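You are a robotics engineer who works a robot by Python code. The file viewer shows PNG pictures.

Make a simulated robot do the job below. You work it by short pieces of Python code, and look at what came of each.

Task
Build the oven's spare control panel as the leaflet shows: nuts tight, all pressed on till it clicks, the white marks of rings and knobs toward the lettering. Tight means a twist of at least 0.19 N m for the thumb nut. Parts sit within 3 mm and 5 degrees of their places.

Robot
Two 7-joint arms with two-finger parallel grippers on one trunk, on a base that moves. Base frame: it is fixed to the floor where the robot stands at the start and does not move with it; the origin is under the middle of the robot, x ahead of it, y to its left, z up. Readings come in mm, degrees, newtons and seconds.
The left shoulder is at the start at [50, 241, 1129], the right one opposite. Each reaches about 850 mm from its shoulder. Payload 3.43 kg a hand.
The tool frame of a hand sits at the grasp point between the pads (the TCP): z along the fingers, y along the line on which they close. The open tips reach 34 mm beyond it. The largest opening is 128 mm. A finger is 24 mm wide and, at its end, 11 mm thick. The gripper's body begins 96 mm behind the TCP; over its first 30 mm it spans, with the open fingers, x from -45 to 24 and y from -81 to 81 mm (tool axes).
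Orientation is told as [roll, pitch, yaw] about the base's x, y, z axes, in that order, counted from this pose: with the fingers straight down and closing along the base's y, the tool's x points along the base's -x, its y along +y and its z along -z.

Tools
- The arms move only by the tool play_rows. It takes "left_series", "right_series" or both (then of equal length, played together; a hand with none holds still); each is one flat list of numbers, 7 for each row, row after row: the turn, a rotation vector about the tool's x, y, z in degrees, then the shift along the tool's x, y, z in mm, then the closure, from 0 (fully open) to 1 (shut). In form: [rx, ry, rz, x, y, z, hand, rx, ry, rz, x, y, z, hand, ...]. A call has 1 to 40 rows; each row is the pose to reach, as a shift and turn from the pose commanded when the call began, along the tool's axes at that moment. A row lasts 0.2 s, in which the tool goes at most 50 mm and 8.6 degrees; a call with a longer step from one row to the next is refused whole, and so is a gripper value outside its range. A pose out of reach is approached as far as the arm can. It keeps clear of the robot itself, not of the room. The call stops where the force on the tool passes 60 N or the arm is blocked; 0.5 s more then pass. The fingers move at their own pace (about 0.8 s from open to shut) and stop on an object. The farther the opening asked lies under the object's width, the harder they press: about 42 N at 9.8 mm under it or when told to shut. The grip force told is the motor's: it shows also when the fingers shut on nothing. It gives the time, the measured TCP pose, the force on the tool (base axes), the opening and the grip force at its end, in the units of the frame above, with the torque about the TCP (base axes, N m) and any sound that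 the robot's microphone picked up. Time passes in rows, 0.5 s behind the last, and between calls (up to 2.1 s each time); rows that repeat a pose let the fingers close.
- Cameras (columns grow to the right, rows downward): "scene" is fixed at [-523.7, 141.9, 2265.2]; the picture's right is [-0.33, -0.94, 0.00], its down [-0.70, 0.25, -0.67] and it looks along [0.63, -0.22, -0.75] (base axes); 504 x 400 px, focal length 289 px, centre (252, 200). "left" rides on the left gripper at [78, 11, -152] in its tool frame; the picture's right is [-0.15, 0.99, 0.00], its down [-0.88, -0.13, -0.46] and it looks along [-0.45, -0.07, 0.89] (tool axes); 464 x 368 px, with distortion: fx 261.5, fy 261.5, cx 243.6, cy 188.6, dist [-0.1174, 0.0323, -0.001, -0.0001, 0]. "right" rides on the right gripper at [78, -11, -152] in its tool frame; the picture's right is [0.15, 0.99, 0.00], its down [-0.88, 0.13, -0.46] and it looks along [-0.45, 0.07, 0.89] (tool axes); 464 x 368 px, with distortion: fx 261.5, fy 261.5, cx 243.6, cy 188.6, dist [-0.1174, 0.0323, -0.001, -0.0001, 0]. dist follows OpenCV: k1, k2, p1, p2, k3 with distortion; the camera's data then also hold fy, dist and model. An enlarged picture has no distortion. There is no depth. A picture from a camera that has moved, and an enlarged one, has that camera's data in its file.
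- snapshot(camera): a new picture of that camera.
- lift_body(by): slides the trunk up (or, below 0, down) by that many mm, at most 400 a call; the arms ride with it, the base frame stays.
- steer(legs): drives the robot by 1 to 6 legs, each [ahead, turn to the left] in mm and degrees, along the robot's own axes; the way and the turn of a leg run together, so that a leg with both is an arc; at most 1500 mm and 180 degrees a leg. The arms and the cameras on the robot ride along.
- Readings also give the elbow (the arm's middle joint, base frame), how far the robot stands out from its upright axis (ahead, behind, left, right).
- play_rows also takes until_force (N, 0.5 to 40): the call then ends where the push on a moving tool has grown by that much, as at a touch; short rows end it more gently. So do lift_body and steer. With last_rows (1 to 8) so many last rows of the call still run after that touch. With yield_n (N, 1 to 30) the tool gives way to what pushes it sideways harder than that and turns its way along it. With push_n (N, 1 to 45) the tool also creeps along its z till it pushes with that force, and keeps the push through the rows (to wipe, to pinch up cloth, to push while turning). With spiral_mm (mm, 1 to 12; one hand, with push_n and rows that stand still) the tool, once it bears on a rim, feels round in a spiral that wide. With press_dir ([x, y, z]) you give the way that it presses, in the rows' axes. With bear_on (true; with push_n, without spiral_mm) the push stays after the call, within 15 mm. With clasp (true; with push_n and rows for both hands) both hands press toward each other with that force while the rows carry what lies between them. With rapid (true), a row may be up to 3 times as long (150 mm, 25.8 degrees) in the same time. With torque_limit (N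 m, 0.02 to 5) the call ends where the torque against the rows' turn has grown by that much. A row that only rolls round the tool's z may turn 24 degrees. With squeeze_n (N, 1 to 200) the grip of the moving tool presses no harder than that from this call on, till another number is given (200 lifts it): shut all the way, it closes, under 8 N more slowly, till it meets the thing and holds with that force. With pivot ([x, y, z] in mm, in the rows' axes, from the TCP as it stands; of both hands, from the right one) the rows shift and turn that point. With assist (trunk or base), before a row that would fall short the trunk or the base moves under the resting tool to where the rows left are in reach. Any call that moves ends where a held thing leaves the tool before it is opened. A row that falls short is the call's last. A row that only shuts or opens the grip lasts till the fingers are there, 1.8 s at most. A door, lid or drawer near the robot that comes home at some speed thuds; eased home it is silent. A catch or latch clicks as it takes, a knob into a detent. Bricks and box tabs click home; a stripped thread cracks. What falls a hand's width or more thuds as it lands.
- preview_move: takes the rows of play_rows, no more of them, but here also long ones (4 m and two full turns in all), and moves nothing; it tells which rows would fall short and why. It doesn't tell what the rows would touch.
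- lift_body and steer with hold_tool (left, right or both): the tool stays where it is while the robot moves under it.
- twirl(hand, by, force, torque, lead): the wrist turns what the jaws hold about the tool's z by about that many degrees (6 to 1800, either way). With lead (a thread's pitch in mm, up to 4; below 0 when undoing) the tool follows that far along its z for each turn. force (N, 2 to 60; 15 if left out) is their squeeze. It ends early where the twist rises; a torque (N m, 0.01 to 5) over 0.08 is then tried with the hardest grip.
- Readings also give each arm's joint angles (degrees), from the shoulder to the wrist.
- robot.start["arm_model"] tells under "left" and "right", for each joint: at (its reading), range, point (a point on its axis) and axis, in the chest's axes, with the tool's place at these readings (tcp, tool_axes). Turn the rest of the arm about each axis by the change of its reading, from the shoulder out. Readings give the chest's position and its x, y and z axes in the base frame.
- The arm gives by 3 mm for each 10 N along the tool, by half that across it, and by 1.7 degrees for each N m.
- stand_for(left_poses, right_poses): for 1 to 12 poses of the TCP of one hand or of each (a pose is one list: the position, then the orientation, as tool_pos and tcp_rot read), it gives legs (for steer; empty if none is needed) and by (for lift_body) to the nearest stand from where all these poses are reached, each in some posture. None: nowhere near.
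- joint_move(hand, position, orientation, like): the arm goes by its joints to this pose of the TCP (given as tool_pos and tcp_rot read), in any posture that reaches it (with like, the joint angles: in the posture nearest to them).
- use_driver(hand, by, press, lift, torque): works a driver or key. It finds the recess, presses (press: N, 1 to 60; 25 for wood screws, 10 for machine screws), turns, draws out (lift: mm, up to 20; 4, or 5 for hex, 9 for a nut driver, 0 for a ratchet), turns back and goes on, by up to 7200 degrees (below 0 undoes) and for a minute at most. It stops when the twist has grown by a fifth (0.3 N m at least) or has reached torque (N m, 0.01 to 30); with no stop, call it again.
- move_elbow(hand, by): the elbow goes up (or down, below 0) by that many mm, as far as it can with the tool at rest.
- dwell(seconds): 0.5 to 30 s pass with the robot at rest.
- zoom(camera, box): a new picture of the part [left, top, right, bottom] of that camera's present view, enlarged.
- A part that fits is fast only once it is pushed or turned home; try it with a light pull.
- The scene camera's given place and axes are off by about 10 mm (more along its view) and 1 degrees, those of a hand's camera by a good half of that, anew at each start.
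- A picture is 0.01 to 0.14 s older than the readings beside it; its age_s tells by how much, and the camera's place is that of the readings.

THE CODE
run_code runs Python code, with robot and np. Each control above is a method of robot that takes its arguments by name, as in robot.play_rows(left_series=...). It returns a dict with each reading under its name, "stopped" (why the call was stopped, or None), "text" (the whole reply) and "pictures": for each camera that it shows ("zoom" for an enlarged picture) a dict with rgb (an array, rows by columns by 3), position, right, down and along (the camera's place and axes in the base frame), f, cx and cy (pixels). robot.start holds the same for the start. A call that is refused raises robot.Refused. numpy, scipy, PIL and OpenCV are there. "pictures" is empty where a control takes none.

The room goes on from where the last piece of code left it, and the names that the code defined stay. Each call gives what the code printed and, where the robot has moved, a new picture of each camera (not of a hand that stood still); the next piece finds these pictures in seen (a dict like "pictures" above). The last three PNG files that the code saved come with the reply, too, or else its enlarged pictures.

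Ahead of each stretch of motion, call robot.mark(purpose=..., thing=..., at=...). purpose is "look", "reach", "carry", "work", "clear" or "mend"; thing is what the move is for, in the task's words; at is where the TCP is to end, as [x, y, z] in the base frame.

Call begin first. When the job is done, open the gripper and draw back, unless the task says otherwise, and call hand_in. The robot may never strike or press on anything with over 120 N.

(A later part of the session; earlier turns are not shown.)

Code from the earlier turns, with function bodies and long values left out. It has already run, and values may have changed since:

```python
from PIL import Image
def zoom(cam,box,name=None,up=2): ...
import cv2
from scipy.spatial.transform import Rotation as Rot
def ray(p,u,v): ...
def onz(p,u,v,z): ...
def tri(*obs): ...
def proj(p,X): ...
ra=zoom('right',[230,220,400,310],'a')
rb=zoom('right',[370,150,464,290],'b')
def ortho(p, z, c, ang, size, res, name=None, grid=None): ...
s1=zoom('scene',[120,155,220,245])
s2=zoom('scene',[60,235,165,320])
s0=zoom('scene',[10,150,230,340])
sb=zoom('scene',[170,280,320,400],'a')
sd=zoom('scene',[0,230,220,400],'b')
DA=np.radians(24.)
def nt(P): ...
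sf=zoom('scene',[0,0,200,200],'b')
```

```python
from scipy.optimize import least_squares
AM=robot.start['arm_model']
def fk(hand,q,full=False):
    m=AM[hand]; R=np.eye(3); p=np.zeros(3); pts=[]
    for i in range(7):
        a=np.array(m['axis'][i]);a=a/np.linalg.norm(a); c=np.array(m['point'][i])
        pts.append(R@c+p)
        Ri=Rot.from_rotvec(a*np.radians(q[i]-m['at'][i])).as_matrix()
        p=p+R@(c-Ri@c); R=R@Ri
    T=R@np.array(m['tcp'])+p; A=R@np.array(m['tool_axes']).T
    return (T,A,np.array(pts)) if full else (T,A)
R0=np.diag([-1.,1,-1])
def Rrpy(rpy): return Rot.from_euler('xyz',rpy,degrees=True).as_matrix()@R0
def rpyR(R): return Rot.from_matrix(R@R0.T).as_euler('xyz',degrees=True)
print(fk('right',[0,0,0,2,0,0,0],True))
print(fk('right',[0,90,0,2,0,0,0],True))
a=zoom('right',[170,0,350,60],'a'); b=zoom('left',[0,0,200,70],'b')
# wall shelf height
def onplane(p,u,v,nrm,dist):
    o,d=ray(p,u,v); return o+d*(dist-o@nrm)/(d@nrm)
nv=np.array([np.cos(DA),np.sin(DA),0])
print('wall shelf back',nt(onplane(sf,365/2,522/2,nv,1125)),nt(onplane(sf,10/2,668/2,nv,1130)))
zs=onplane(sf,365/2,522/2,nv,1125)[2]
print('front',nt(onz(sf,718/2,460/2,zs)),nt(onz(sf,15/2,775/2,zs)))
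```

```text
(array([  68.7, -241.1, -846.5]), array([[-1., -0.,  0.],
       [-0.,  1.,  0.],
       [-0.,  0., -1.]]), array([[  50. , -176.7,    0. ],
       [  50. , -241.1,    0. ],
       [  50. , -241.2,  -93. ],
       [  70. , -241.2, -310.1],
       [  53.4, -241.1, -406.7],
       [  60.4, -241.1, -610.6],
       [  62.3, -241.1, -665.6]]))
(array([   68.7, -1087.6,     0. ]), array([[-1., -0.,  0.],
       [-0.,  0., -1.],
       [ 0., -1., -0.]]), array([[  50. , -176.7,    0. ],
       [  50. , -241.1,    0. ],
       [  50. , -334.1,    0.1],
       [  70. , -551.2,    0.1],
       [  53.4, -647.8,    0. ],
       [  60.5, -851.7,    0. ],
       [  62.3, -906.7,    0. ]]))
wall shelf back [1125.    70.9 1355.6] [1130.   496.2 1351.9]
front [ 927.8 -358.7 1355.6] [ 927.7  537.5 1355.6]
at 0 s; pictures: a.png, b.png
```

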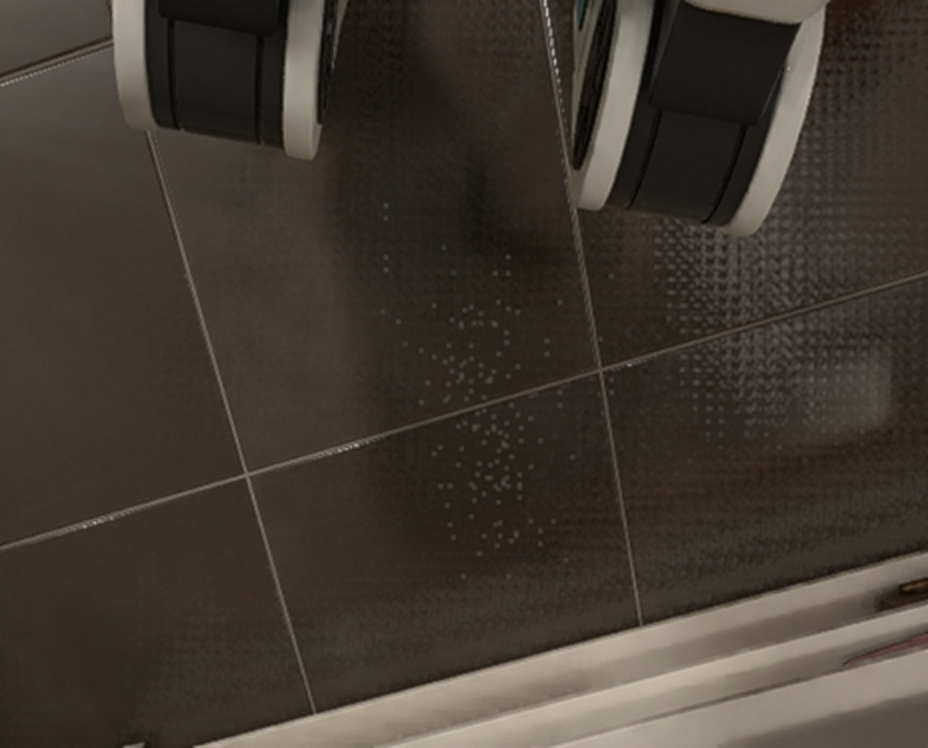

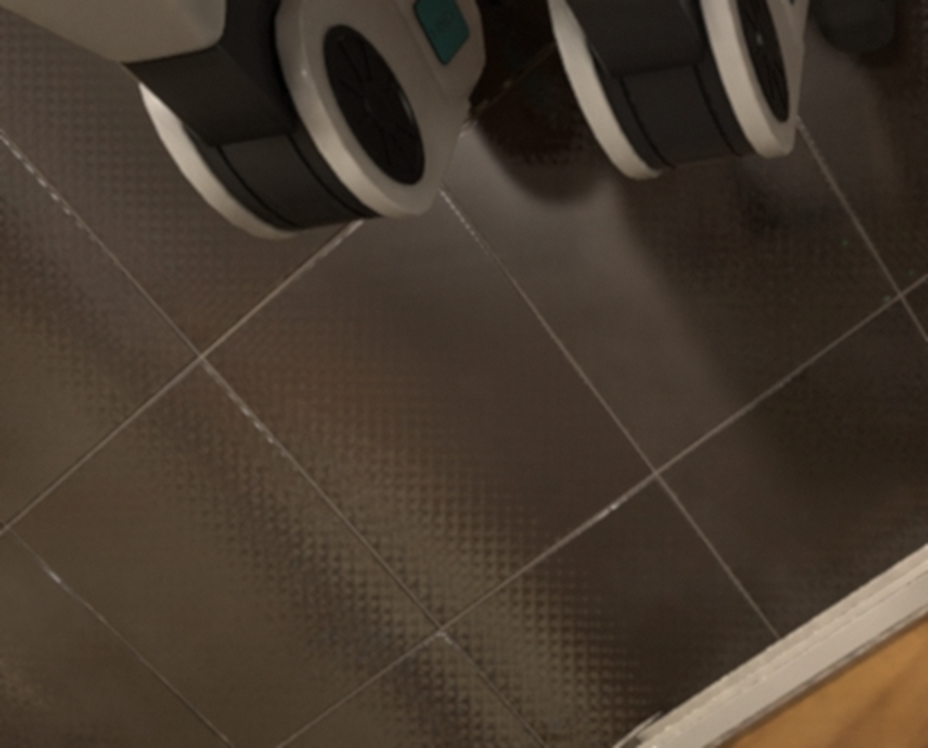

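```python
print('Rknee outer',tri((a,140/2,128/2),(b,275/2,236/2)))
print('Rknee inner',tri((a,303/2,158/2),(b,412/2,216/2)))
print('Lknee inner',tri((a,592/2,208/2),(b,640/2,179/2)))
print('Lknee outer',tri((a,738/2,236/2),(b,777/2,157/2)))
print('tile',tri((a,246/2,474/2),(b,442/2,632/2)),tri((a,601/2,370/2),(b,656/2,472/2)))
PR=robot.start['pictures']['right'];PL=robot.start['pictures']['left']
for u,v in [(115,232),(200,202),(300,180),(400,157),(460,145)]:
    P=onz(PR,u,v,850);print(P,nt(P))
for u,v in [(5,250),(100,185),(200,118),(300,58),(390,8)]:
    P=onz(PL,u,v,850);print(P,nt(P))
for u,v in [(220,748),(900,560)]:
    P=onz(a,u/2,v/2,60);print(P,nt(P))
c=zoom('right',[100,60,464,290],'c')
```

```text
Rknee outer (array([ 172.4, -178.2,  399.2]), array([1.1, 1.1]))
Rknee inner (array([172. , -85.3, 387.5]), array([0.2, 0.2]))
Lknee inner (array([175.1,  84.9, 403.1]), array([1.7, 1.7]))
Lknee outer (array([173.7, 176.3, 387.2]), array([1.7, 1.7]))
tile (array([379. , -79.2, 564.2]), array([45.1, 45.1])) (array([305.6,  91.3, 563.8]), array([44.8, 44.8]))
[ 652.8 -241.5  850. ] [ 498.2 -486.1  850. ]
[553.3 -69.1 850. ] [ 477.4 -288.2  850. ]
[480.5 107.6 850. ] [482.7 -97.1 850. ]
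[408.2 278.9 850. ] [486.3  88.7 850. ]
[367.  386.4 850. ] [492.4 203.7 850. ]
[ 611.9 -204.3  850. ] [ 475.9 -435.5  850. ]
[488.9  93.4 850. ] [ 484.6 -113.6  850. ]
[399.5 303.8 850. ] [488.5 115.  850. ]
[333.6 466.8 850. ] [494.6 290.8 850. ]
[281.9 598.8 850. ] [501.1 432.3 850. ]
[ 605.6 -130.6   60. ] [ 500.1 -365.6   60. ]
[345.1 464.1  60. ] [504.  283.6  60. ]
at 0 s; pictures: c.png
```

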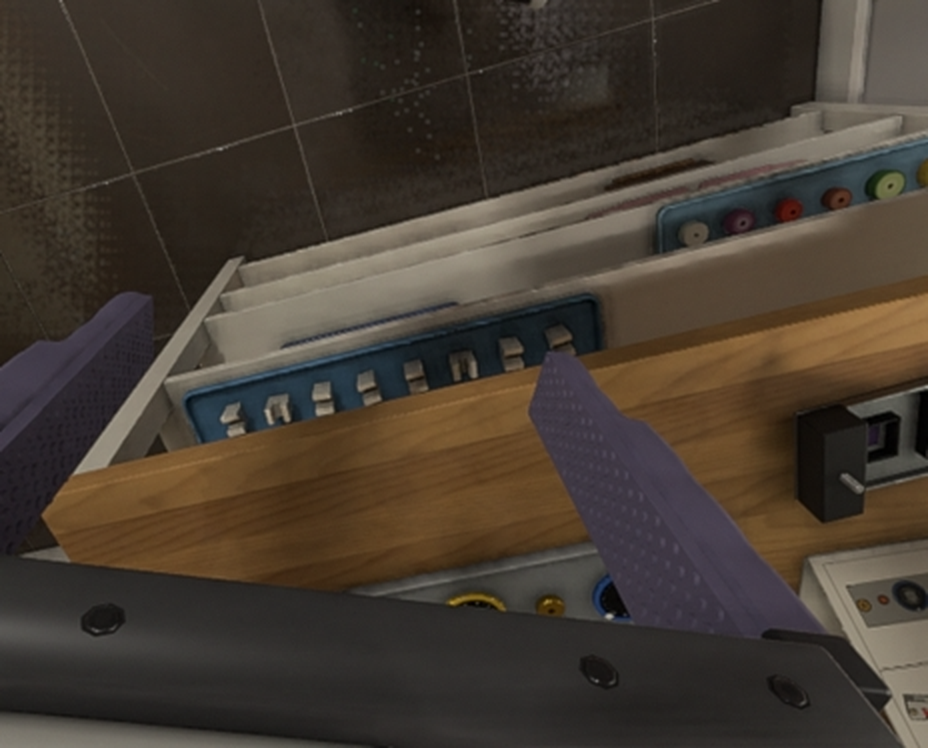

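```python
DA=np.radians(22.4)
def W(n,t,z): return np.array([n*np.cos(DA)-t*np.sin(DA),n*np.sin(DA)+t*np.cos(DA),z])
lo=np.array(AM['right']['range'])[:,0]; hi=np.array(AM['right']['range'])[:,1]
def Rz(a): return Rot.from_euler('z',a,degrees=True).as_matrix()
def ik(P,R,q0):
    def f(q):
        T,A=fk('right',q); return np.r_[T-P,200*Rot.from_matrix(A@R.T).as_rotvec(),0.01*(q-q0)]
    s=least_squares(f,np.clip(q0,lo+3.1,hi-3.1),bounds=(lo+3,hi-3),max_nfev=60)
    return s.x,np.linalg.norm(s.fun[:6])
T={'yellow':[879,424,900],'red':[911,350,900],'green':[981,236,900],'knob1':[1057,42,895],'knob2':[1023,107,895],'blue':[807,-40,900],'knob4':[751,18,895],'nut1':[600,345,890],'Lstud':[290,784,925],'Rstud':[503,384,925],'wsock':[312,745,905],'rsock':[338,695,905],'psock':[483,422,905]}
for k,P in T.items(): print(k,nt(P))
# reach test with the robot's own planner: poses carried from the planned stand to the present one
def relpose(P,yaw,nb,tb,hd=112.4):
    B=W(nb,tb,0); return (Rz(-hd)@(np.array(P)-B)), yaw-hd
for tb in (-80,-20):
  for k,P in T.items():
    out=[]
    for phi in (-84,6,96,186):
        p,y=relpose(P,phi+22.4,195,tb)
        r=robot.stand_for(right_poses=[list(map(float,p))+[0,0,float((y+180)%360-180)]])
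        out.append('ok' if (r.get('legs')==[] and r.get('by')==0) else ('by%s'%r.get('by') if r.get('legs')==[] else 'no'))
    print(tb,k,p,np.hypot(p[0]-50,p[1]+241).round(),out)
```

```text
yellow [974.2  57.  900. ]
red [975.6 -23.6 900. ]
green [ 996.9 -155.6  900. ]
knob1 [ 993.3 -364.   895. ]
knob2 [ 986.6 -290.9  895. ]
blue [ 730.9 -344.5  900. ]
knob4 [ 701.2 -269.5  895. ]
nut1 [686.2  90.3 890. ]
Lstud [566.9 614.3 925. ]
Rstud [611.4 163.3 925. ]
wsock [572.4 569.9 905. ]
rsock [577.3 513.8 905. ]
psock [607.4 206.1 905. ]
-80 yellow [ 137.  -779.2  900. ] 545.0 ['no', 'no', 'no', 'no']
-80 red [  56.4 -780.6  900. ] 540.0 ['no', 'no', 'no', 'no']
-80 green [ -75.6 -801.9  900. ] 575.0 ['no', 'no', 'no', 'no']
-80 knob1 [-284.  -798.3  895. ] 650.0 ['no', 'no', 'no', 'no']
-80 knob2 [-210.9 -791.6  895. ] 609.0 ['no', 'no', 'no', 'no']
-80 blue [-264.5 -535.9  900. ] 431.0 ['ok', 'ok', 'ok', 'ok']
-80 knob4 [-189.5 -506.2  895. ] 357.0 ['ok', 'ok', 'ok', 'ok']
-80 nut1 [ 170.3 -491.2  890. ] 278.0 ['ok', 'ok', 'ok', 'ok']
-80 Lstud [ 694.3 -371.9  925. ] 657.0 ['no', 'no', 'no', 'no']
-80 Rstud [ 243.3 -416.4  925. ] 261.0 ['ok', 'ok', 'ok', 'ok']
-80 wsock [ 649.9 -377.4  905. ] 615.0 ['no', 'no', 'no', 'no']
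-80 rsock [ 593.8 -382.3  905. ] 562.0 ['no', 'no', 'no', 'no']
-80 psock [ 286.1 -412.4  905. ] 292.0 ['ok', 'ok', 'ok', 'ok']
-20 yellow [  77.  -779.2  900. ] 539.0 ['no', 'no', 'no', 'no']
-20 red [  -3.6 -780.6  900. ] 542.0 ['no', 'no', 'no', 'no']
-20 green [-135.6 -801.9  900. ] 591.0 ['no', 'no', 'no', 'no']
-20 knob1 [-344.  -798.3  895. ] 682.0 ['no', 'no', 'no', 'no']
-20 knob2 [-270.9 -791.6  895. ] 637.0 ['no', 'no', 'no', 'no']
-20 blue [-324.5 -535.9  900. ] 477.0 ['ok', 'ok', 'ok', 'ok']
-20 knob4 [-249.5 -506.2  895. ] 400.0 ['ok', 'ok', 'ok', 'ok']
-20 nut1 [ 110.3 -491.2  890. ] 257.0 ['ok', 'ok', 'ok', 'ok']
-20 Lstud [ 634.3 -371.9  925. ] 599.0 ['no', 'no', 'no', 'no']
-20 Rstud [ 183.3 -416.4  925. ] 220.0 ['by-100.0', 'by-100.0', 'by-100.0', 'by-100.0']
-20 wsock [ 589.9 -377.4  905. ] 557.0 ['no', 'no', 'no', 'no']
-20 rsock [ 533.8 -382.3  905. ] 504.0 ['no', 'no', 'no', 'no']
-20 psock [ 226.1 -412.4  905. ] 246.0 ['ok', 'ok', 'ok', 'ok']
at 0 s; pictures: scene
```

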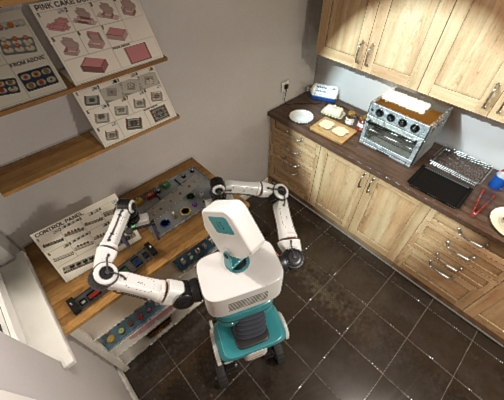

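```python
last=robot.start
def cur(hand='right',r=None):
    r=r or last
    return np.array(r[hand+'_tool_pos'],float),Rrpy(r[hand+'_tcp_rot'])
def row(P0,Q0,P,Q,g):
    return list(map(float,np.r_[np.degrees(Rot.from_matrix(Q0.T@Q).as_rotvec()),Q0.T@(np.array(P)-P0),g]))
def preview(wps,hand='right'):
    P0,Q0=cur(hand); rows=[]
    for P,Q in wps: rows+=row(P0,Q0,P,Q,0)
    return robot.preview_move(**{hand+'_series':rows})
for d in (500,540,560,580,595,605):
    r=preview([([400,-400,1000],Rrpy([0,0,-20])),([250,-600,950],Rrpy([0,0,-60])),([50,-241-d,900],Rrpy([0,0,-90]))])
    print(d,r['text'])
for d in (540,560,580,595,605):
    r=preview([([400,-300,1000],Rrpy([0,0,0])),([50+np.sqrt(d*d-135**2),-376,905],Rrpy([0,0,6]))])
    print(d,r['text'])
```

```text
500 every row is in reach
540 every row is in reach
560 every row is in reach
580 every row is in reach
595 every row is in reach
605 every row is in reach
540 every row is in reach
560 every row is in reach
580 right hand would fall short: row 2 (row 2: joint 7 at its end (1 is at the shoulder); short by 14.0 mm and 0.0 degrees; another posture of the arm reaches the last pose; with assist the robot looks for a place from which the rows are in reach)
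595 right hand would fall short: row 2 (row 2: joint 7 at its end (1 is at the shoulder); short by 28.0 mm and 1.0 degrees; another posture of the arm reaches the last pose; with assist the robot looks for a place from which the rows are in reach)
605 right hand would fall short: row 2 (row 2: joint 7 at its end (1 is at the shoulder); short by 37.0 mm and 1.0 degrees; another posture of the arm reaches the last pose; with assist the robot looks for a place from which the rows are in reach)
at 0 s; pictures: scene
```

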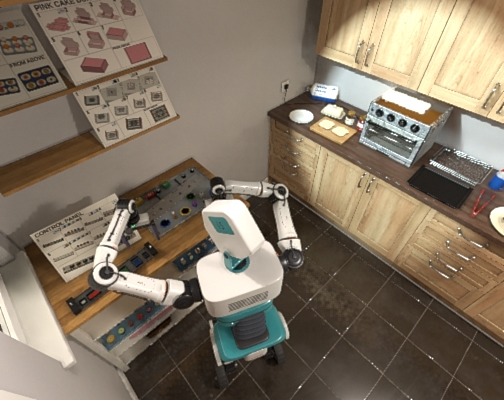

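```python
PIC={}   # named pictures for measuring
PIC.update(s_ra=ra,s_rb=rb,s_rc=c)
def show(r,keys=('time','right_tool_pos','right_tcp_rot','right_wrist_force','right_moment','right_opening','right_grip_force','right_joint angles','stopped')):
    print(r['text'])
robot.mark(purpose='reach',thing='red block',at=[911,350,900])
last=robot.steer(legs=[[178,0],[39,112.4]])
print(last['text'])
x,y,h=last['robot x, y, heading'];print(nt([x,y,0]))
```

```text
time: 6.4
left_tool_pos: [-304.3, 243.2, 1114.4]
left_tcp_rot: [0.0, 0.1, 113.7]
left_wrist_force: [0.7, -0.3, -0.7]
left_moment: [-0.02, 0.02, 0.01]
left_opening: 127.9
left_grip_force: 0.0
left_joint angles: [-15.1, 128.5, 29.3, 97.0, 127.9, -93.9, 23.6]
left_elbow: [-287.4, -52.9, 1318.4]
right_tool_pos: [60.7, 373.7, 1128.2]
right_tcp_rot: [0.2, 0.0, 113.6]
right_wrist_force: [0.5, -0.9, -1.1]
right_moment: [0.03, -0.02, 0.02]
right_opening: 127.9
right_grip_force: 0.1
right_joint angles: [111.4, 12.2, -71.6, 90.1, -67.4, 111.4, -94.2]
right_elbow: [327.5, 446.5, 1245.9]
trunk travel left (down, up): [-300.0, 101.0]
robot x, y, heading: [199.4, 26.4, 113.9]
stands out: [444.0, 280.0, 551.0, 351.0]
chest position: [197.1, 27.5, 1128.8]
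chest axes: [[-0.4007, 0.9162, -0.0001], [-0.9162, -0.4007, -0.0001], [-0.0001, 0.0001, 1.0]]
[194.4 -51.6   0. ]
at 6 s; pictures: scene, right, left
```

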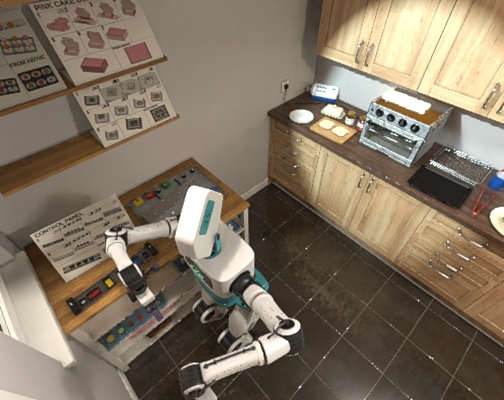

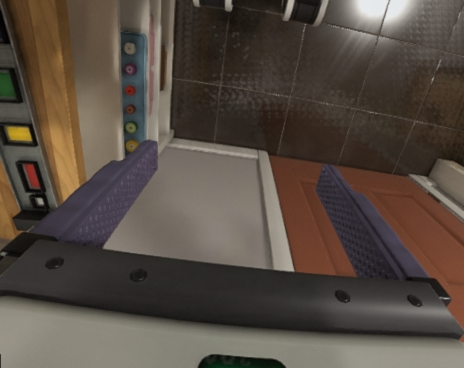

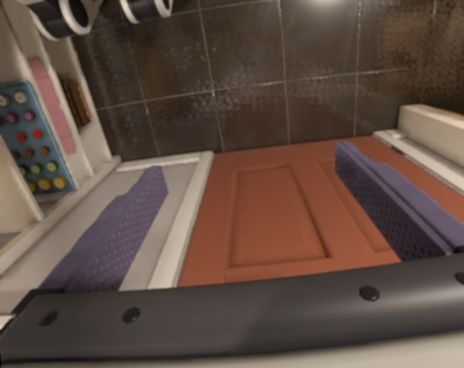

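```python
z1=zoom('scene',[85,190,145,245],'a')
z2=zoom('scene',[125,175,200,235],'b')
z3=zoom('scene',[62,245,142,320],'c')
```

```text
at 6 s; pictures: a.png, b.png, c.png
```

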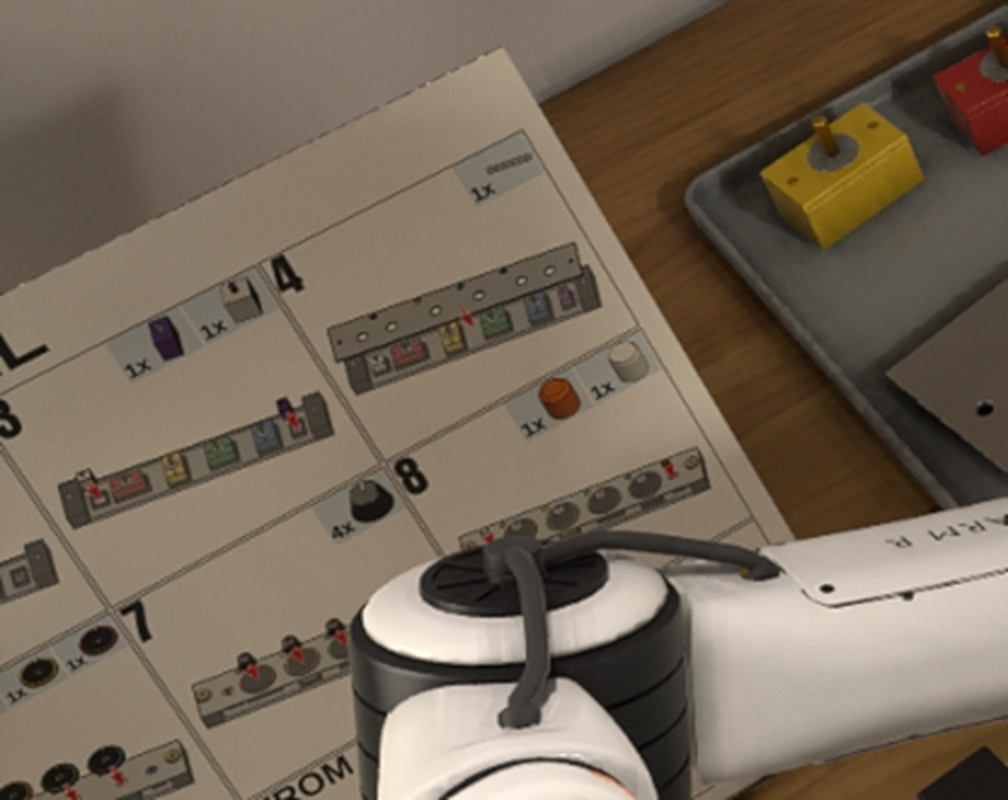

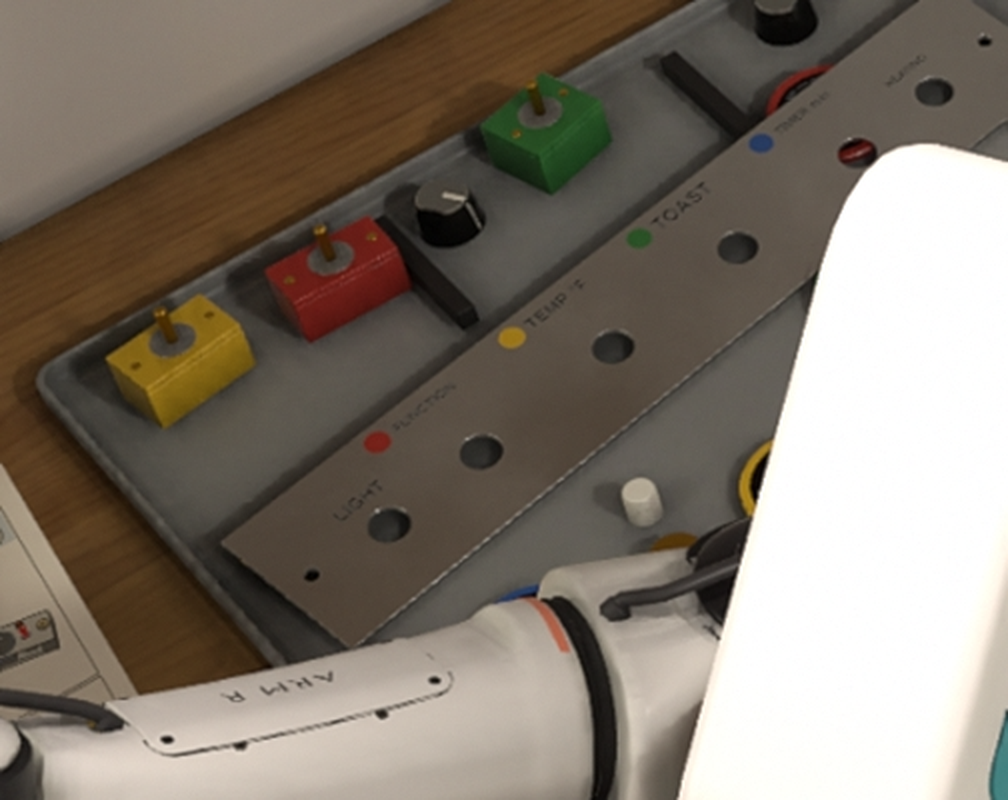

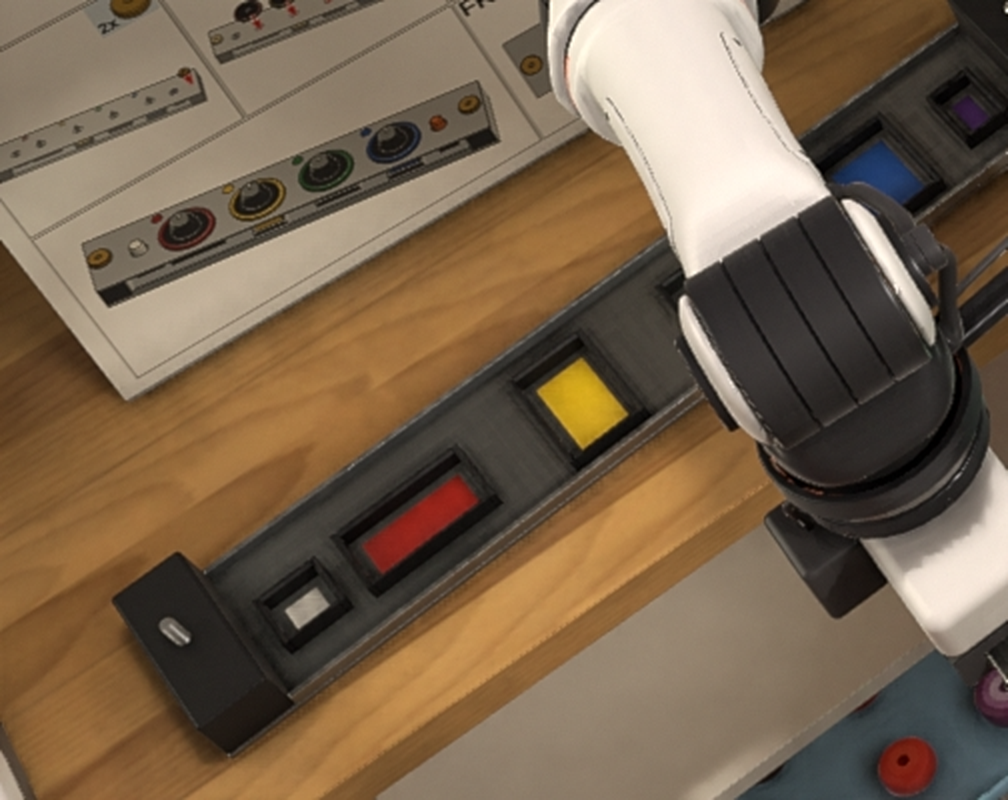

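```python
from scipy.spatial.transform import Slerp
from scipy.ndimage import gaussian_filter1d
def Y(phi): return Rrpy([0,0,phi+22.4])
def phi_of(r=None): return ((r or last)['right_tcp_rot'][2]-22.4+180)%360-180
def hires(cam='right',box=None,k=3.0):
    # mosaic of enlarged pictures, k times the camera's own resolution, without distortion
    Wd,Hd=(504,400) if cam=='scene' else (464,368)
    box=box or [0,0,464,300]
    tw,th=Wd/k,Hd/k
    nx=max(1,int(np.ceil((box[2]-box[0]-tw)/(tw*0.88)))+1); ny=max(1,int(np.ceil((box[3]-box[1]-th)/(th*0.88)))+1)
    xs=np.linspace(box[0],max(box[0],box[2]-tw),nx); ys=np.linspace(box[1],max(box[1],box[3]-th),ny)
    T=[robot.zoom(camera=cam,box=[float(x),float(y),float(min(x+tw,Wd)),float(min(y+th,Hd))])['pictures']['zoom'] for y in ys for x in xs]
    F=(289.4 if cam=='scene' else 261.5)*k
    ex=np.array([[-t['cx']/t['f'],-t['cy']/t['f'],(Wd-1-t['cx'])/t['f'],(Hd-1-t['cy'])/t['f']] for t in T])
    x0,y0=ex[:,0].min(),ex[:,1].min(); x1,y1=ex[:,2].max(),ex[:,3].max()
    w,h=int((x1-x0)*F),int((y1-y0)*F); cx,cy=-x0*F,-y0*F
    acc=np.zeros((h,w,3),np.float32); ws=np.zeros((h,w),np.float32)+1e-6
    wy,wx=np.meshgrid(np.minimum(np.arange(Hd),Hd-1-np.arange(Hd)),np.minimum(np.arange(Wd),Wd-1-np.arange(Wd)),indexing='ij')
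    wt=(np.minimum(np.minimum(wx,wy),20)+0.01).astype(np.float32)
    for t in T:
        s=t['f']/F; M=np.array([[s,0,t['cx']-s*cx],[0,s,t['cy']-s*cy]])
        im=cv2.warpAffine(t['rgb'].astype(np.float32),M,(w,h),flags=cv2.INTER_CUBIC|cv2.WARP_INVERSE_MAP,borderMode=cv2.BORDER_REPLICATE)
        ww=cv2.warpAffine(wt,M,(w,h),flags=cv2.INTER_LINEAR|cv2.WARP_INVERSE_MAP)
        acc+=im*ww[...,None]; ws+=ww
    p={a:T[0][a] for a in ('position','right','down','along')}
    p.update(f=F,cx=cx,cy=cy,rgb=np.clip(acc/ws[...,None],0,255).astype(np.uint8),cam=cam,tcp=cur())
    return p
def save(p,name,gain=1.0):
    im=p['rgb'] if isinstance(p,dict) else p
    if gain!=1: im=(255*(im/255.)**(1/gain)).astype(np.uint8)
    Image.fromarray(im).save(name+'.png')
def path(wps,g0=None,v=42.,w=7.5,blend=25.,start=None):
    # wps: (P, phi (unwrapped, desk yaw) , g); returns list of (P,phi,g) rows
    P0,Q0=cur(); ph0=phi_of()
    ph0=ph0+360*round((STATE['phi']-ph0)/360)
    K=np.array([np.r_[P0,ph0,STATE['g'] if g0 is None else g0]]+[np.r_[P,ph,g] for P,ph,g in wps])
    d=np.diff(K,axis=0); c=np.maximum(np.maximum(np.linalg.norm(d[:,:3],axis=1)/v,np.abs(d[:,3])/w),1e-3)
    s=np.r_[0,np.cumsum(c)]; S=s[-1]
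    ss=np.linspace(0,S,800); D=np.stack([np.interp(ss,s,K[:,i]) for i in range(5)],1)
    if len(wps)>1 and blend:
        sg=min(blend/v,S/6)/(ss[1]-ss[0]); pad=int(4*sg)+1; pad=min(pad,799)
        E=np.r_[2*D[0]-D[pad:0:-1],D,2*D[-1]-D[-2:-pad-2:-1]]
        D=gaussian_filter1d(E,sg,axis=0,mode='nearest')[pad:-pad]; D[-1]=K[-1]
    N=max(2,int(np.ceil(S+2))); tt=np.linspace(0,N,2001); ra=min(2.,N/2)
    vel=np.minimum(1,np.minimum(tt,N-tt)/ra); u=np.cumsum(vel); u=u/u[-1]*S
    si=np.interp(np.arange(1,N+1),tt,u)
    R=np.stack([np.interp(si,ss,D[:,i]) for i in range(5)],1); R[-1]=K[-1]
    return [(r[:3],r[3],float(np.clip(r[4],0,1))) for r in R]
STATE={'phi':91.,'g':0.}
def mkrows(pl):
    P0,Q0=cur(); rows=[]
    for P,ph,g in pl: rows+=row(P0,Q0,P,Y(ph),g)
    return rows
def brief(r):
    P=np.array(r['right_tool_pos'])
    print('t',r['time'],'ntz',nt(P),'rpy',r['right_tcp_rot'],'phi %.1f'%phi_of(r),'F',r['right_wrist_force'],'M',r['right_moment'],'open',r['right_opening'],'grip',r['right_grip_force'],'q',r['right_joint angles'],'chest',r['chest position'][2])
    known=('time','left_','right_tool','right_tcp','right_wrist_force:','right_moment:','right_opening','right_grip','right_joint','right_elbow','trunk','robot x','stands','chest')
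    for l in r['text'].split('\n'):
        if l.strip() and not l.startswith(known): print('  >>',l)
def go(wps,dry=False,v=42.,w=7.5,blend=25.,hold=0,**kw):
    global last
    pl=path(wps,v=v,w=w,blend=blend); pl+= [pl[-1]]*hold
    assert len(pl)<=40,len(pl)
    rows=mkrows(pl)
    pv=robot.preview_move(right_series=rows)['text']
    if dry or not pv.startswith('every row'):
        print(len(pl),'rows:',pv); return None
    last=robot.play_rows(right_series=rows,**kw)
    STATE['phi']=pl[-1][1]; STATE['g']=pl[-1][2]
    brief(last); return last
PIC['d0']=hires('right',[0,0,160,250],3); save(PIC['d0'],'a',1.3)
go([(W(560,340,1050),5,0)],dry=True)
go([(W(560,340,1050),5,0),(W(790,60,1030),-55,0),(W(975,-10,990),-90,0)],dry=True)
```

```text
14 rows: every row is in reach
27 rows: right hand would fall short: row 15, 16, 17, 18, 19, 20, 21, 22, 23, 24, 25, 26, 27 (row 15: joint 1, 6 at its end (1 is at the shoulder); short by 12.0 mm and 2.0 degrees; another posture of the arm reaches the last pose; with assist the robot looks for a place from which the rows are in reach)
at 6 s; pictures: scene, a.png
```

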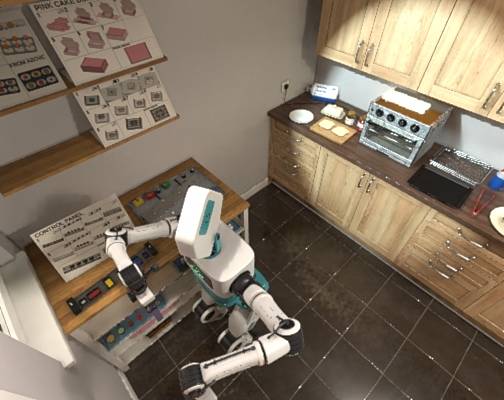

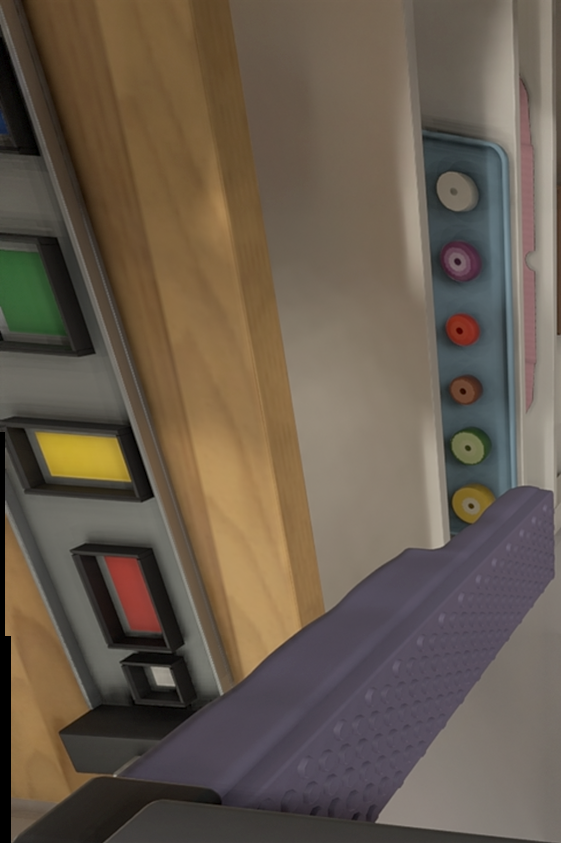

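```python
def pv(wps,dz=0):
    t=preview([(W(n,t,z+dz),Y(ph)) for n,t,z,ph in wps])['text']
    print(dz,t[:260])
for dz in (0,-50,-100):
    pv([(560,340,1050,5),(790,60,1030,-55),(975,-10,990,-90),(975,-24,900,-90)],dz)
    pv([(560,340,1000,5),(790,60,980,-55),(975,-10,970,-90),(975,-24,900,-90)],dz)
    pv([(560,340,1000,5),(790,260,980,-55),(975,-10,970,-90),(975,-24,900,-90),(975,-24,970,-90),(790,260,980,-85),(577,514,970,-84),(577,514,900,-84)],dz)
    pv([(560,340,1000,5),(790,260,980,-55),(997,-156,970,-90),(997,-156,900,-90),(997,-156,970,-90),(790,260,980,-85),(596,340,970,-84),(596,340,900,-84)],dz)
    pv([(560,340,1000,5),(760,160,980,-55),(730,-344,970,-120),(730,-344,900,-120),(730,-344,970,-120),(790,60,980,-85),(604,260,970,-84),(604,260,900,-84)],dz)
```

```text
0 right hand would fall short: row 2, 3, 4 (row 2: joint 6 at its end (1 is at the shoulder); short by 278.0 mm and 46.0 degrees; another posture of the arm reaches the last pose; with assist the robot looks for a place from which the rows are in reach)
0 right hand would fall short: row 3 (row 3: joint 7 at its end (1 is at the shoulder); short by 135.0 mm and 221.0 degrees; another posture of the arm reaches the last pose; with assist the robot looks for a place from which the rows are in reach)
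0 right hand would fall short: row 3, 6, 7, 8 (row 3: joint 7 at its end (1 is at the shoulder); short by 212.0 mm and 210.0 degrees; another posture of the arm reaches the last pose; with assist the robot looks for a place from which the rows are in reach)
0 right hand would fall short: row 3, 6, 7, 8 (row 3: joint 7 at its end (1 is at the shoulder); short by 307.0 mm and 214.0 degrees; another posture of the arm reaches the last pose; with assist the robot looks for a place from which the rows are in reach)
0 right hand would fall short: row 3, 4, 5, 6 (row 3: joint 2, 6 at its end (1 is at the shoulder); short by 348.0 mm and 202.0 degrees; another posture of the arm reaches the last pose; with assist the robot looks for a place from which the rows are in reach)
-50 right hand would fall short: row 3 (row 3: joint 7 at its end (1 is at the shoulder); short by 138.0 mm and 221.0 degrees; another posture of the arm reaches the last pose; with assist the robot looks for a place from which the rows are in reach)
-50 right hand would fall short: row 3 (row 3: joint 7 at its end (1 is at the shoulder); short by 135.0 mm and 222.0 degrees; another posture of the arm reaches the last pose; with assist the robot looks for a place from which the rows are in reach)
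-50 right hand would fall short: row 3, 6, 7, 8 (row 3: joint 7 at its end (1 is at the shoulder); short by 212.0 mm and 210.0 degrees; another posture of the arm reaches the last pose; with assist the robot looks for a place from which the rows are in reach)
-50 right hand would fall short: row 3, 6, 7, 8 (row 3: joint 7 at its end (1 is at the shoulder); short by 308.0 mm and 214.0 degrees; another posture of the arm reaches the last pose; with assist the robot looks for a place from which the rows are in reach)
-50 right hand would fall short: row 3, 4, 5, 6 (row 3: joint 2, 6 at its end (1 is at the shoulder); short by 363.0 mm and 210.0 degrees; another posture of the arm reaches the last pose; with assist the robot looks for a place from which the rows are in reach)
-100 right hand would fall short: row 3 (row 3: joint 7 at its end (1 is at the shoulder); short by 138.0 mm and 222.0 degrees; another posture of the arm reaches the last pose; with assist the robot looks for a place from which the rows are in reach)
-100 right hand would fall short: row 3 (row 3: joint 7 at its end (1 is at the shoulder); short by 135.0 mm and 222.0 degrees; another posture of the arm reaches the last pose; with assist the robot looks for a place from which the rows are in reach)
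-100 right hand would fall short: row 3, 6, 7, 8 (row 3: joint 7 at its end (1 is at the shoulder); short by 212.0 mm and 210.0 degrees; another posture of the arm reaches the last pose; with assist the robot looks for a place from which the rows are in reach)
-100 right hand would fall short: row 3, 6, 7, 8 (row 3: joint 7 at its end (1 is at the shoulder); short by 308.0 mm and 214.0 degrees; another posture of the arm reaches the last pose; with assist the robot looks for a place from which the rows are in reach)
-100 right hand would fall short: row 3, 4, 5, 6, 7, 8 (row 3: joint 2 at its end (1 is at the shoulder); short by 371.0 mm and 217.0 degrees; another posture of the arm reaches the last pose; with assist the robot looks for a place from which the rows are in reach
at 6 s; pictures: scene
```

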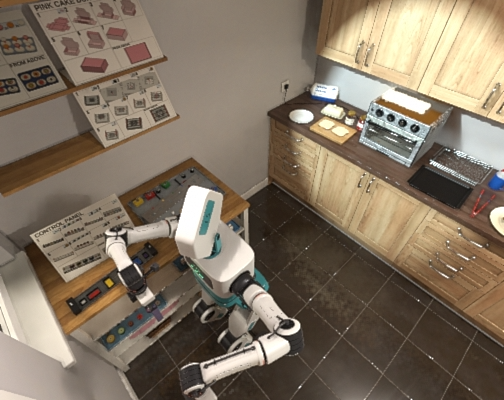

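```python
def rows_from(poses,hand='right'):
    P0,Q0=cur(hand); out=[]; prev=np.zeros(3)
    for P,Q,g in poses:
        r=np.array(row(P0,Q0,P,Q,g)); v=r[:3]; a=np.linalg.norm(v)
        if a>1e-6:
            c=[v*(a+360*k)/a for k in (-2,-1,0,1)]; v=min(c,key=lambda x:np.linalg.norm(x-prev))
        r[:3]=v; prev=v; out+=list(map(float,r))
    return out
def preview(wps,hand='right'):
    return robot.preview_move(**{hand+'_series':rows_from([(P,Q,0) for P,Q in wps],hand)})
def mkrows(pl): return rows_from([(P,Y(ph),g) for P,ph,g in pl])
for dz in (0,-50,-100):
    pv([(560,340,1050,5),(790,60,1030,-55),(975,-10,990,-90),(975,-24,900,-90)],dz)
    pv([(560,340,1000,5),(790,60,980,-55),(975,-10,970,-90),(975,-24,900,-90)],dz)
    pv([(560,340,1000,5),(790,260,980,-55),(975,-10,970,-90),(975,-24,900,-90),(975,-24,970,-90),(790,260,980,-85),(577,514,970,-84),(577,514,900,-84)],dz)
    pv([(560,340,1000,5),(790,260,980,-55),(997,-156,970,-90),(997,-156,900,-90),(997,-156,970,-90),(790,260,980,-85),(596,340,970,-84),(596,340,900,-84)],dz)
    pv([(560,340,1000,5),(760,160,980,-55),(730,-344,970,-120),(730,-344,900,-120),(730,-344,970,-120),(790,60,980,-85),(604,260,970,-84),(604,260,900,-84)],dz)
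```

```text
0 right hand would fall short: row 2, 3, 4 (row 2: joint 6 at its end (1 is at the shoulder); short by 278.0 mm and 46.0 degrees; another posture of the arm reaches the last pose; with assist the robot looks for a place from which the rows are in reach)
0 every row is in reach
0 every row is in reach
0 every row is in reach
0 right hand would fall short: row 3, 4, 5, 6 (row 3: joint 2, 6 at its end (1 is at the shoulder); short by 347.0 mm and 44.0 degrees; another posture of the arm reaches the last pose; with assist the robot looks for a place from which the rows are in reach)
-50 every row is in reach
-50 every row is in reach
-50 every row is in reach
-50 every row is in reach
-50 right hand would fall short: row 3, 4, 5, 6 (row 3: joint 2, 6 at its end (1 is at the shoulder); short by 362.0 mm and 46.0 degrees; another posture of the arm reaches the last pose; with assist the robot looks for a place from which the rows are in reach)
-100 every row is in reach
-100 every row is in reach
-100 every row is in reach
-100 every row is in reach
-100 right hand would fall short: row 3, 4, 5, 6 (row 3: joint 2 at its end (1 is at the shoulder); short by 374.0 mm and 48.0 degrees; another posture of the arm reaches the last pose; with assist the robot looks for a place from which the rows are in reach)
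at 6 s; pictures: scene
```

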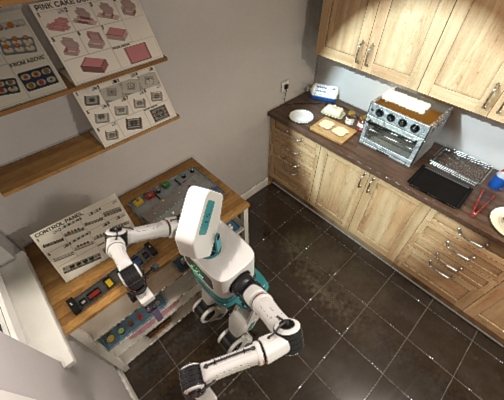

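```python
robot.mark(purpose='reach',thing='red block',at=[911,350,900])
last=robot.lift_body(by=70); brief(last)
go([(W(570,370,1050),5,0)])
PIC['c1']=hires('right',[0,0,464,300],3); save(PIC['c1'],'a',1.3)
```

```text
t 7.8 ntz [ 198.5  323.4 1196.8] rpy [0.2, 0.0, 113.6] phi 91.2 F [0.6, -0.6, 0.2] M [-0.05, -0.01, -0.01] open 127.9 grip 0.0 q [111.3, 12.2, -71.6, 90.2, -67.4, 111.4, -94.2] chest 1199.0
t 11.1 ntz [ 570.6  368.5 1052.7] rpy [0.0, 0.1, 27.2] phi 4.8 F [0.3, -0.2, -0.7] M [0.02, 0.01, 0.01] open 127.9 grip 0.1 q [113.3, 72.8, -100.8, 105.8, -80.2, 99.2, -60.6] chest 1196.9
  >> right joints allow a turn about the tool's z of: [230.0, -110.0]
at 11 s; pictures: scene, right, left, a.png
```

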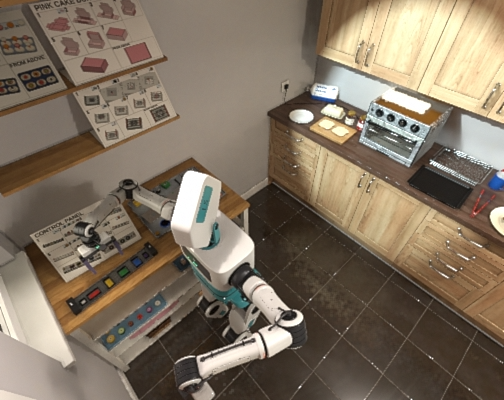

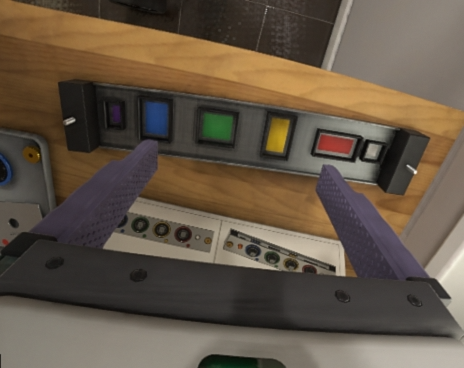

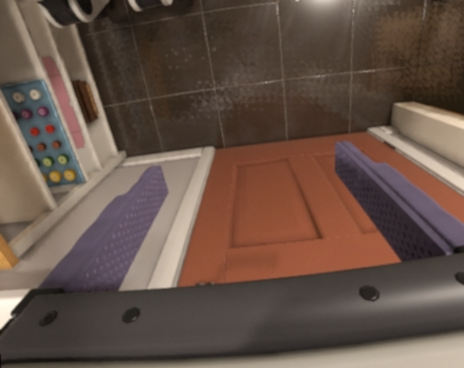

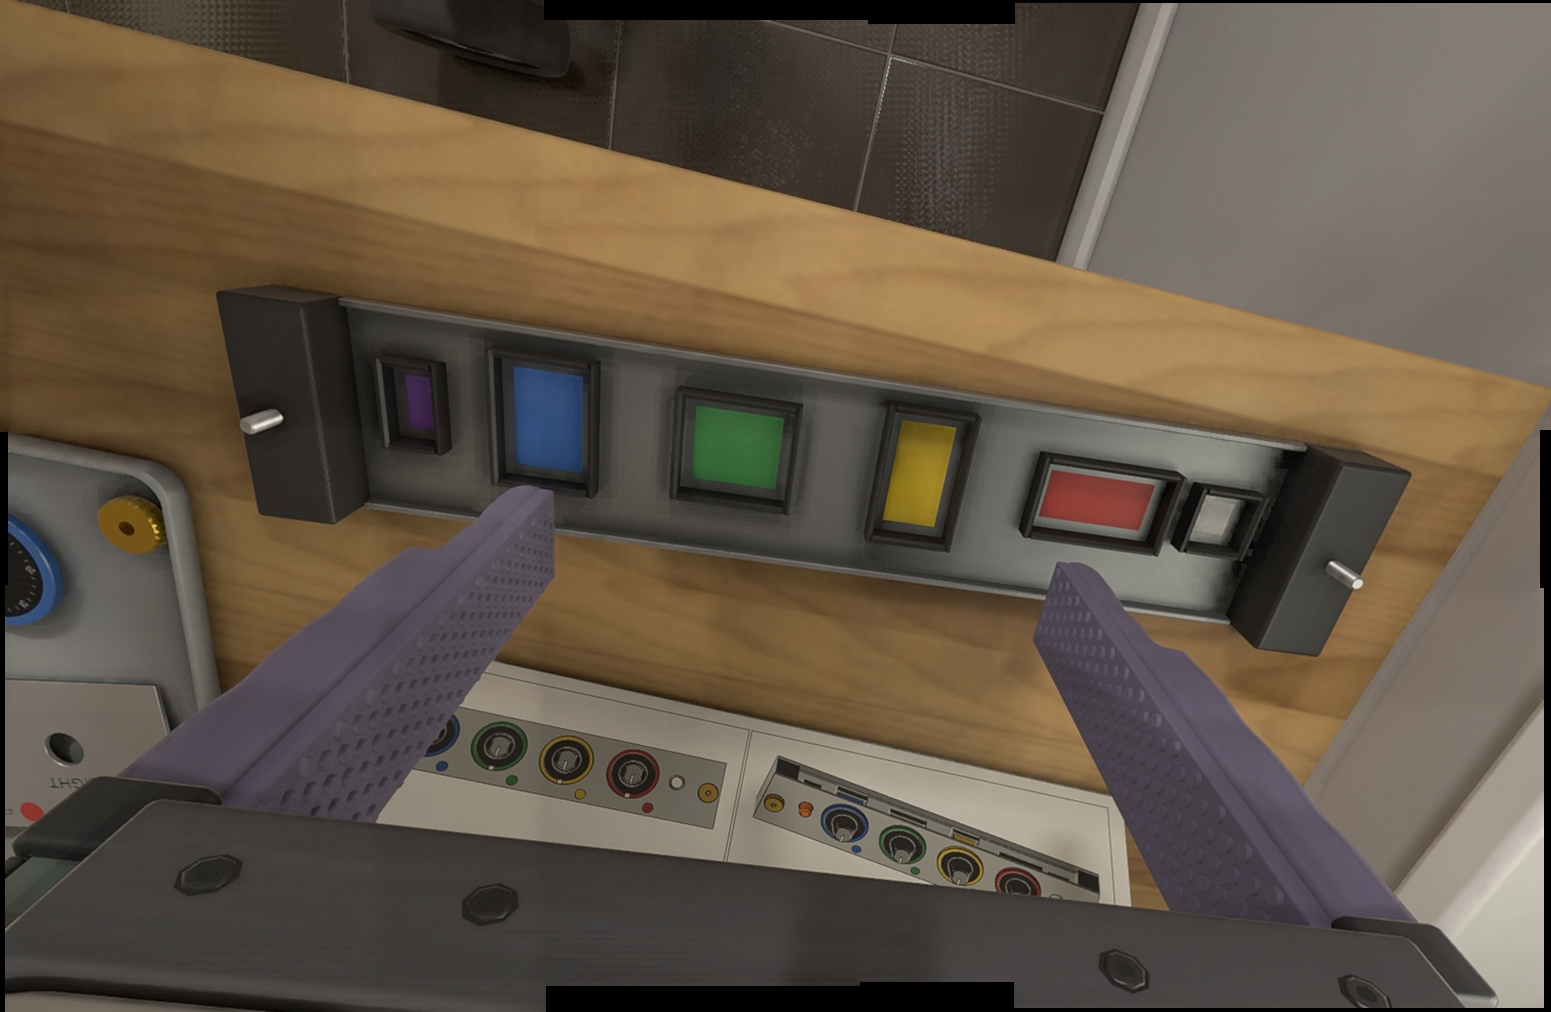

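```python
PIC['c1a']=zoom('right',[55,75,190,170]); PIC['c1b']=zoom('right',[300,105,435,205]); PIC['c1c']=zoom('right',[115,200,220,260])
def sv(p,name,gain=1.6,up=2):
    im=(255*(p['rgb']/255.)**(1/gain)).astype(np.uint8)
    Image.fromarray(im).resize((im.shape[1]*up,im.shape[0]*up),Image.LANCZOS).save(name+'.png')
sv(PIC['c1a'],'a');sv(PIC['c1b'],'b');sv(PIC['c1c'],'c',1.2)
PIC['c1h']=hires('right',[50,70,440,210],6)
PIC['fing0']=hires('right',[100,130,380,230],6)
```

```text
at 11 s; pictures: a.png, b.png, c.png
```

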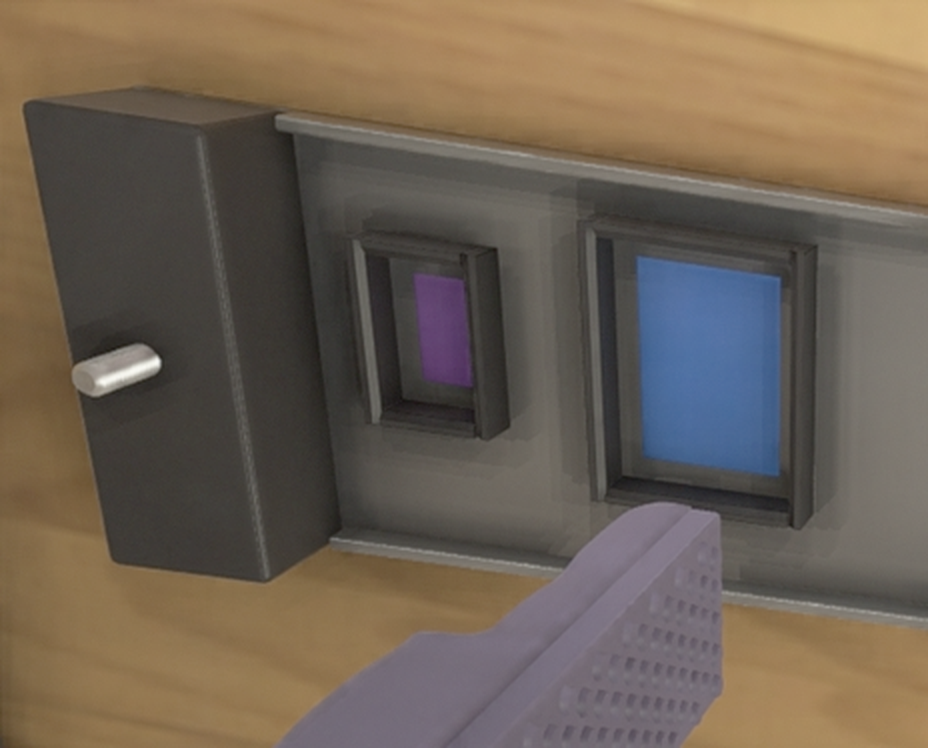

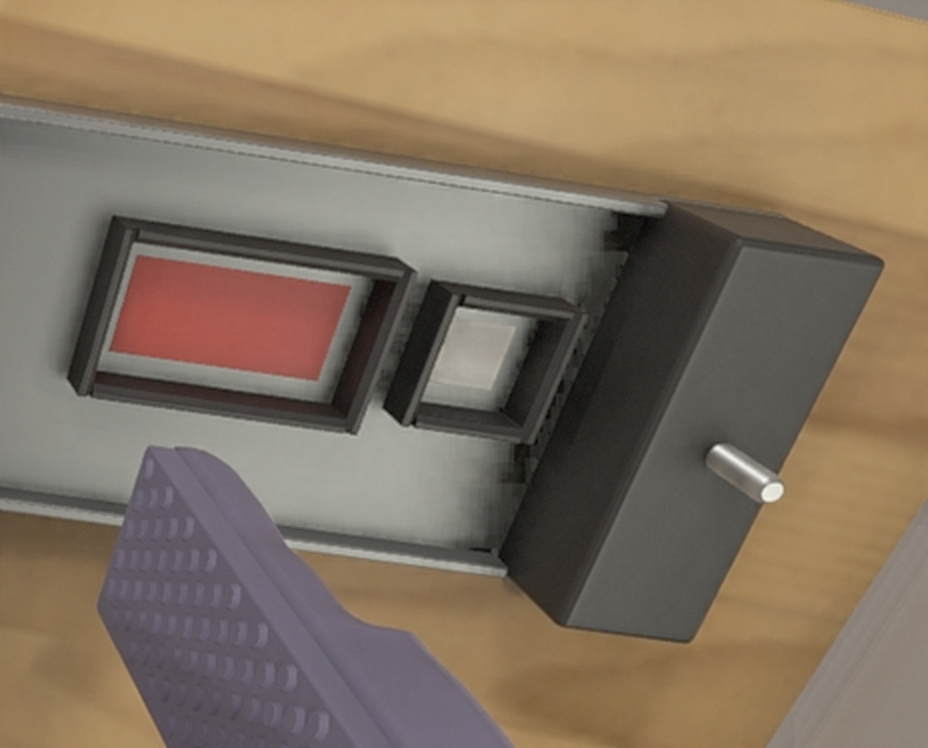

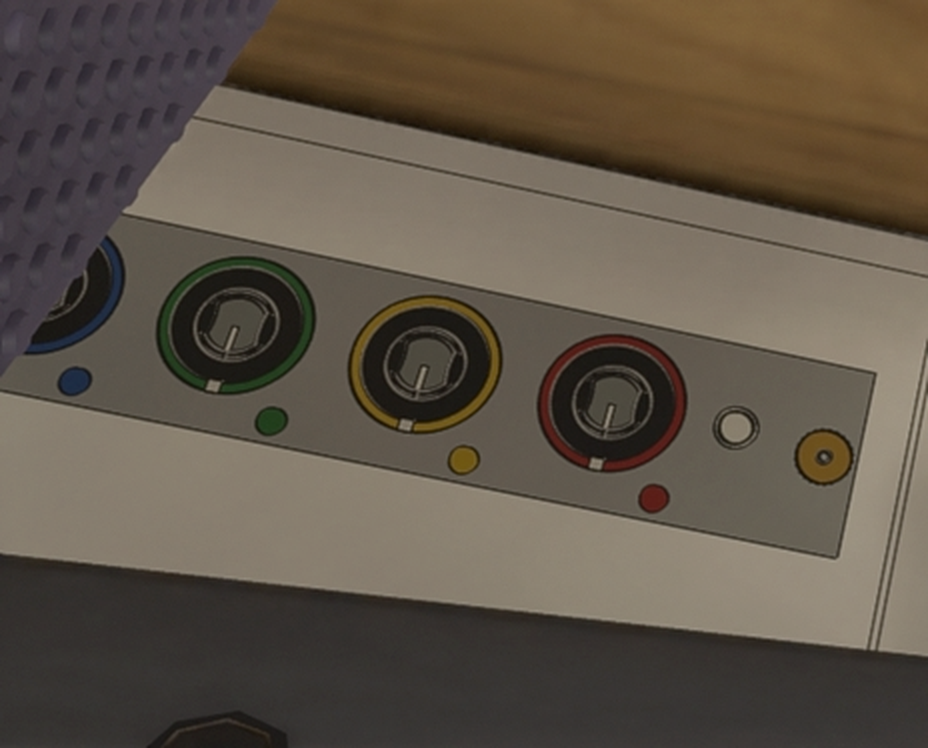

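```python
go([(W(810,-10,1050),-70,0)])
PIC['t1']=hires('right',[0,0,464,300],3); save(PIC['t1'],'a',1.3)
```

```text
t 14.2 ntz [ 810.5   -7.1 1048.7] rpy [0.3, 0.3, -47.4] phi -69.8 F [0.0, -0.8, -0.5] M [0.02, 0.01, -0.01] open 127.9 grip 0.0 q [86.5, 146.2, -73.6, 108.8, -82.4, 102.3, -55.3] chest 1195.5
  >> right joints allow a turn about the tool's z of: [220.0, -110.0]
at 14 s; pictures: scene, right, a.png
```

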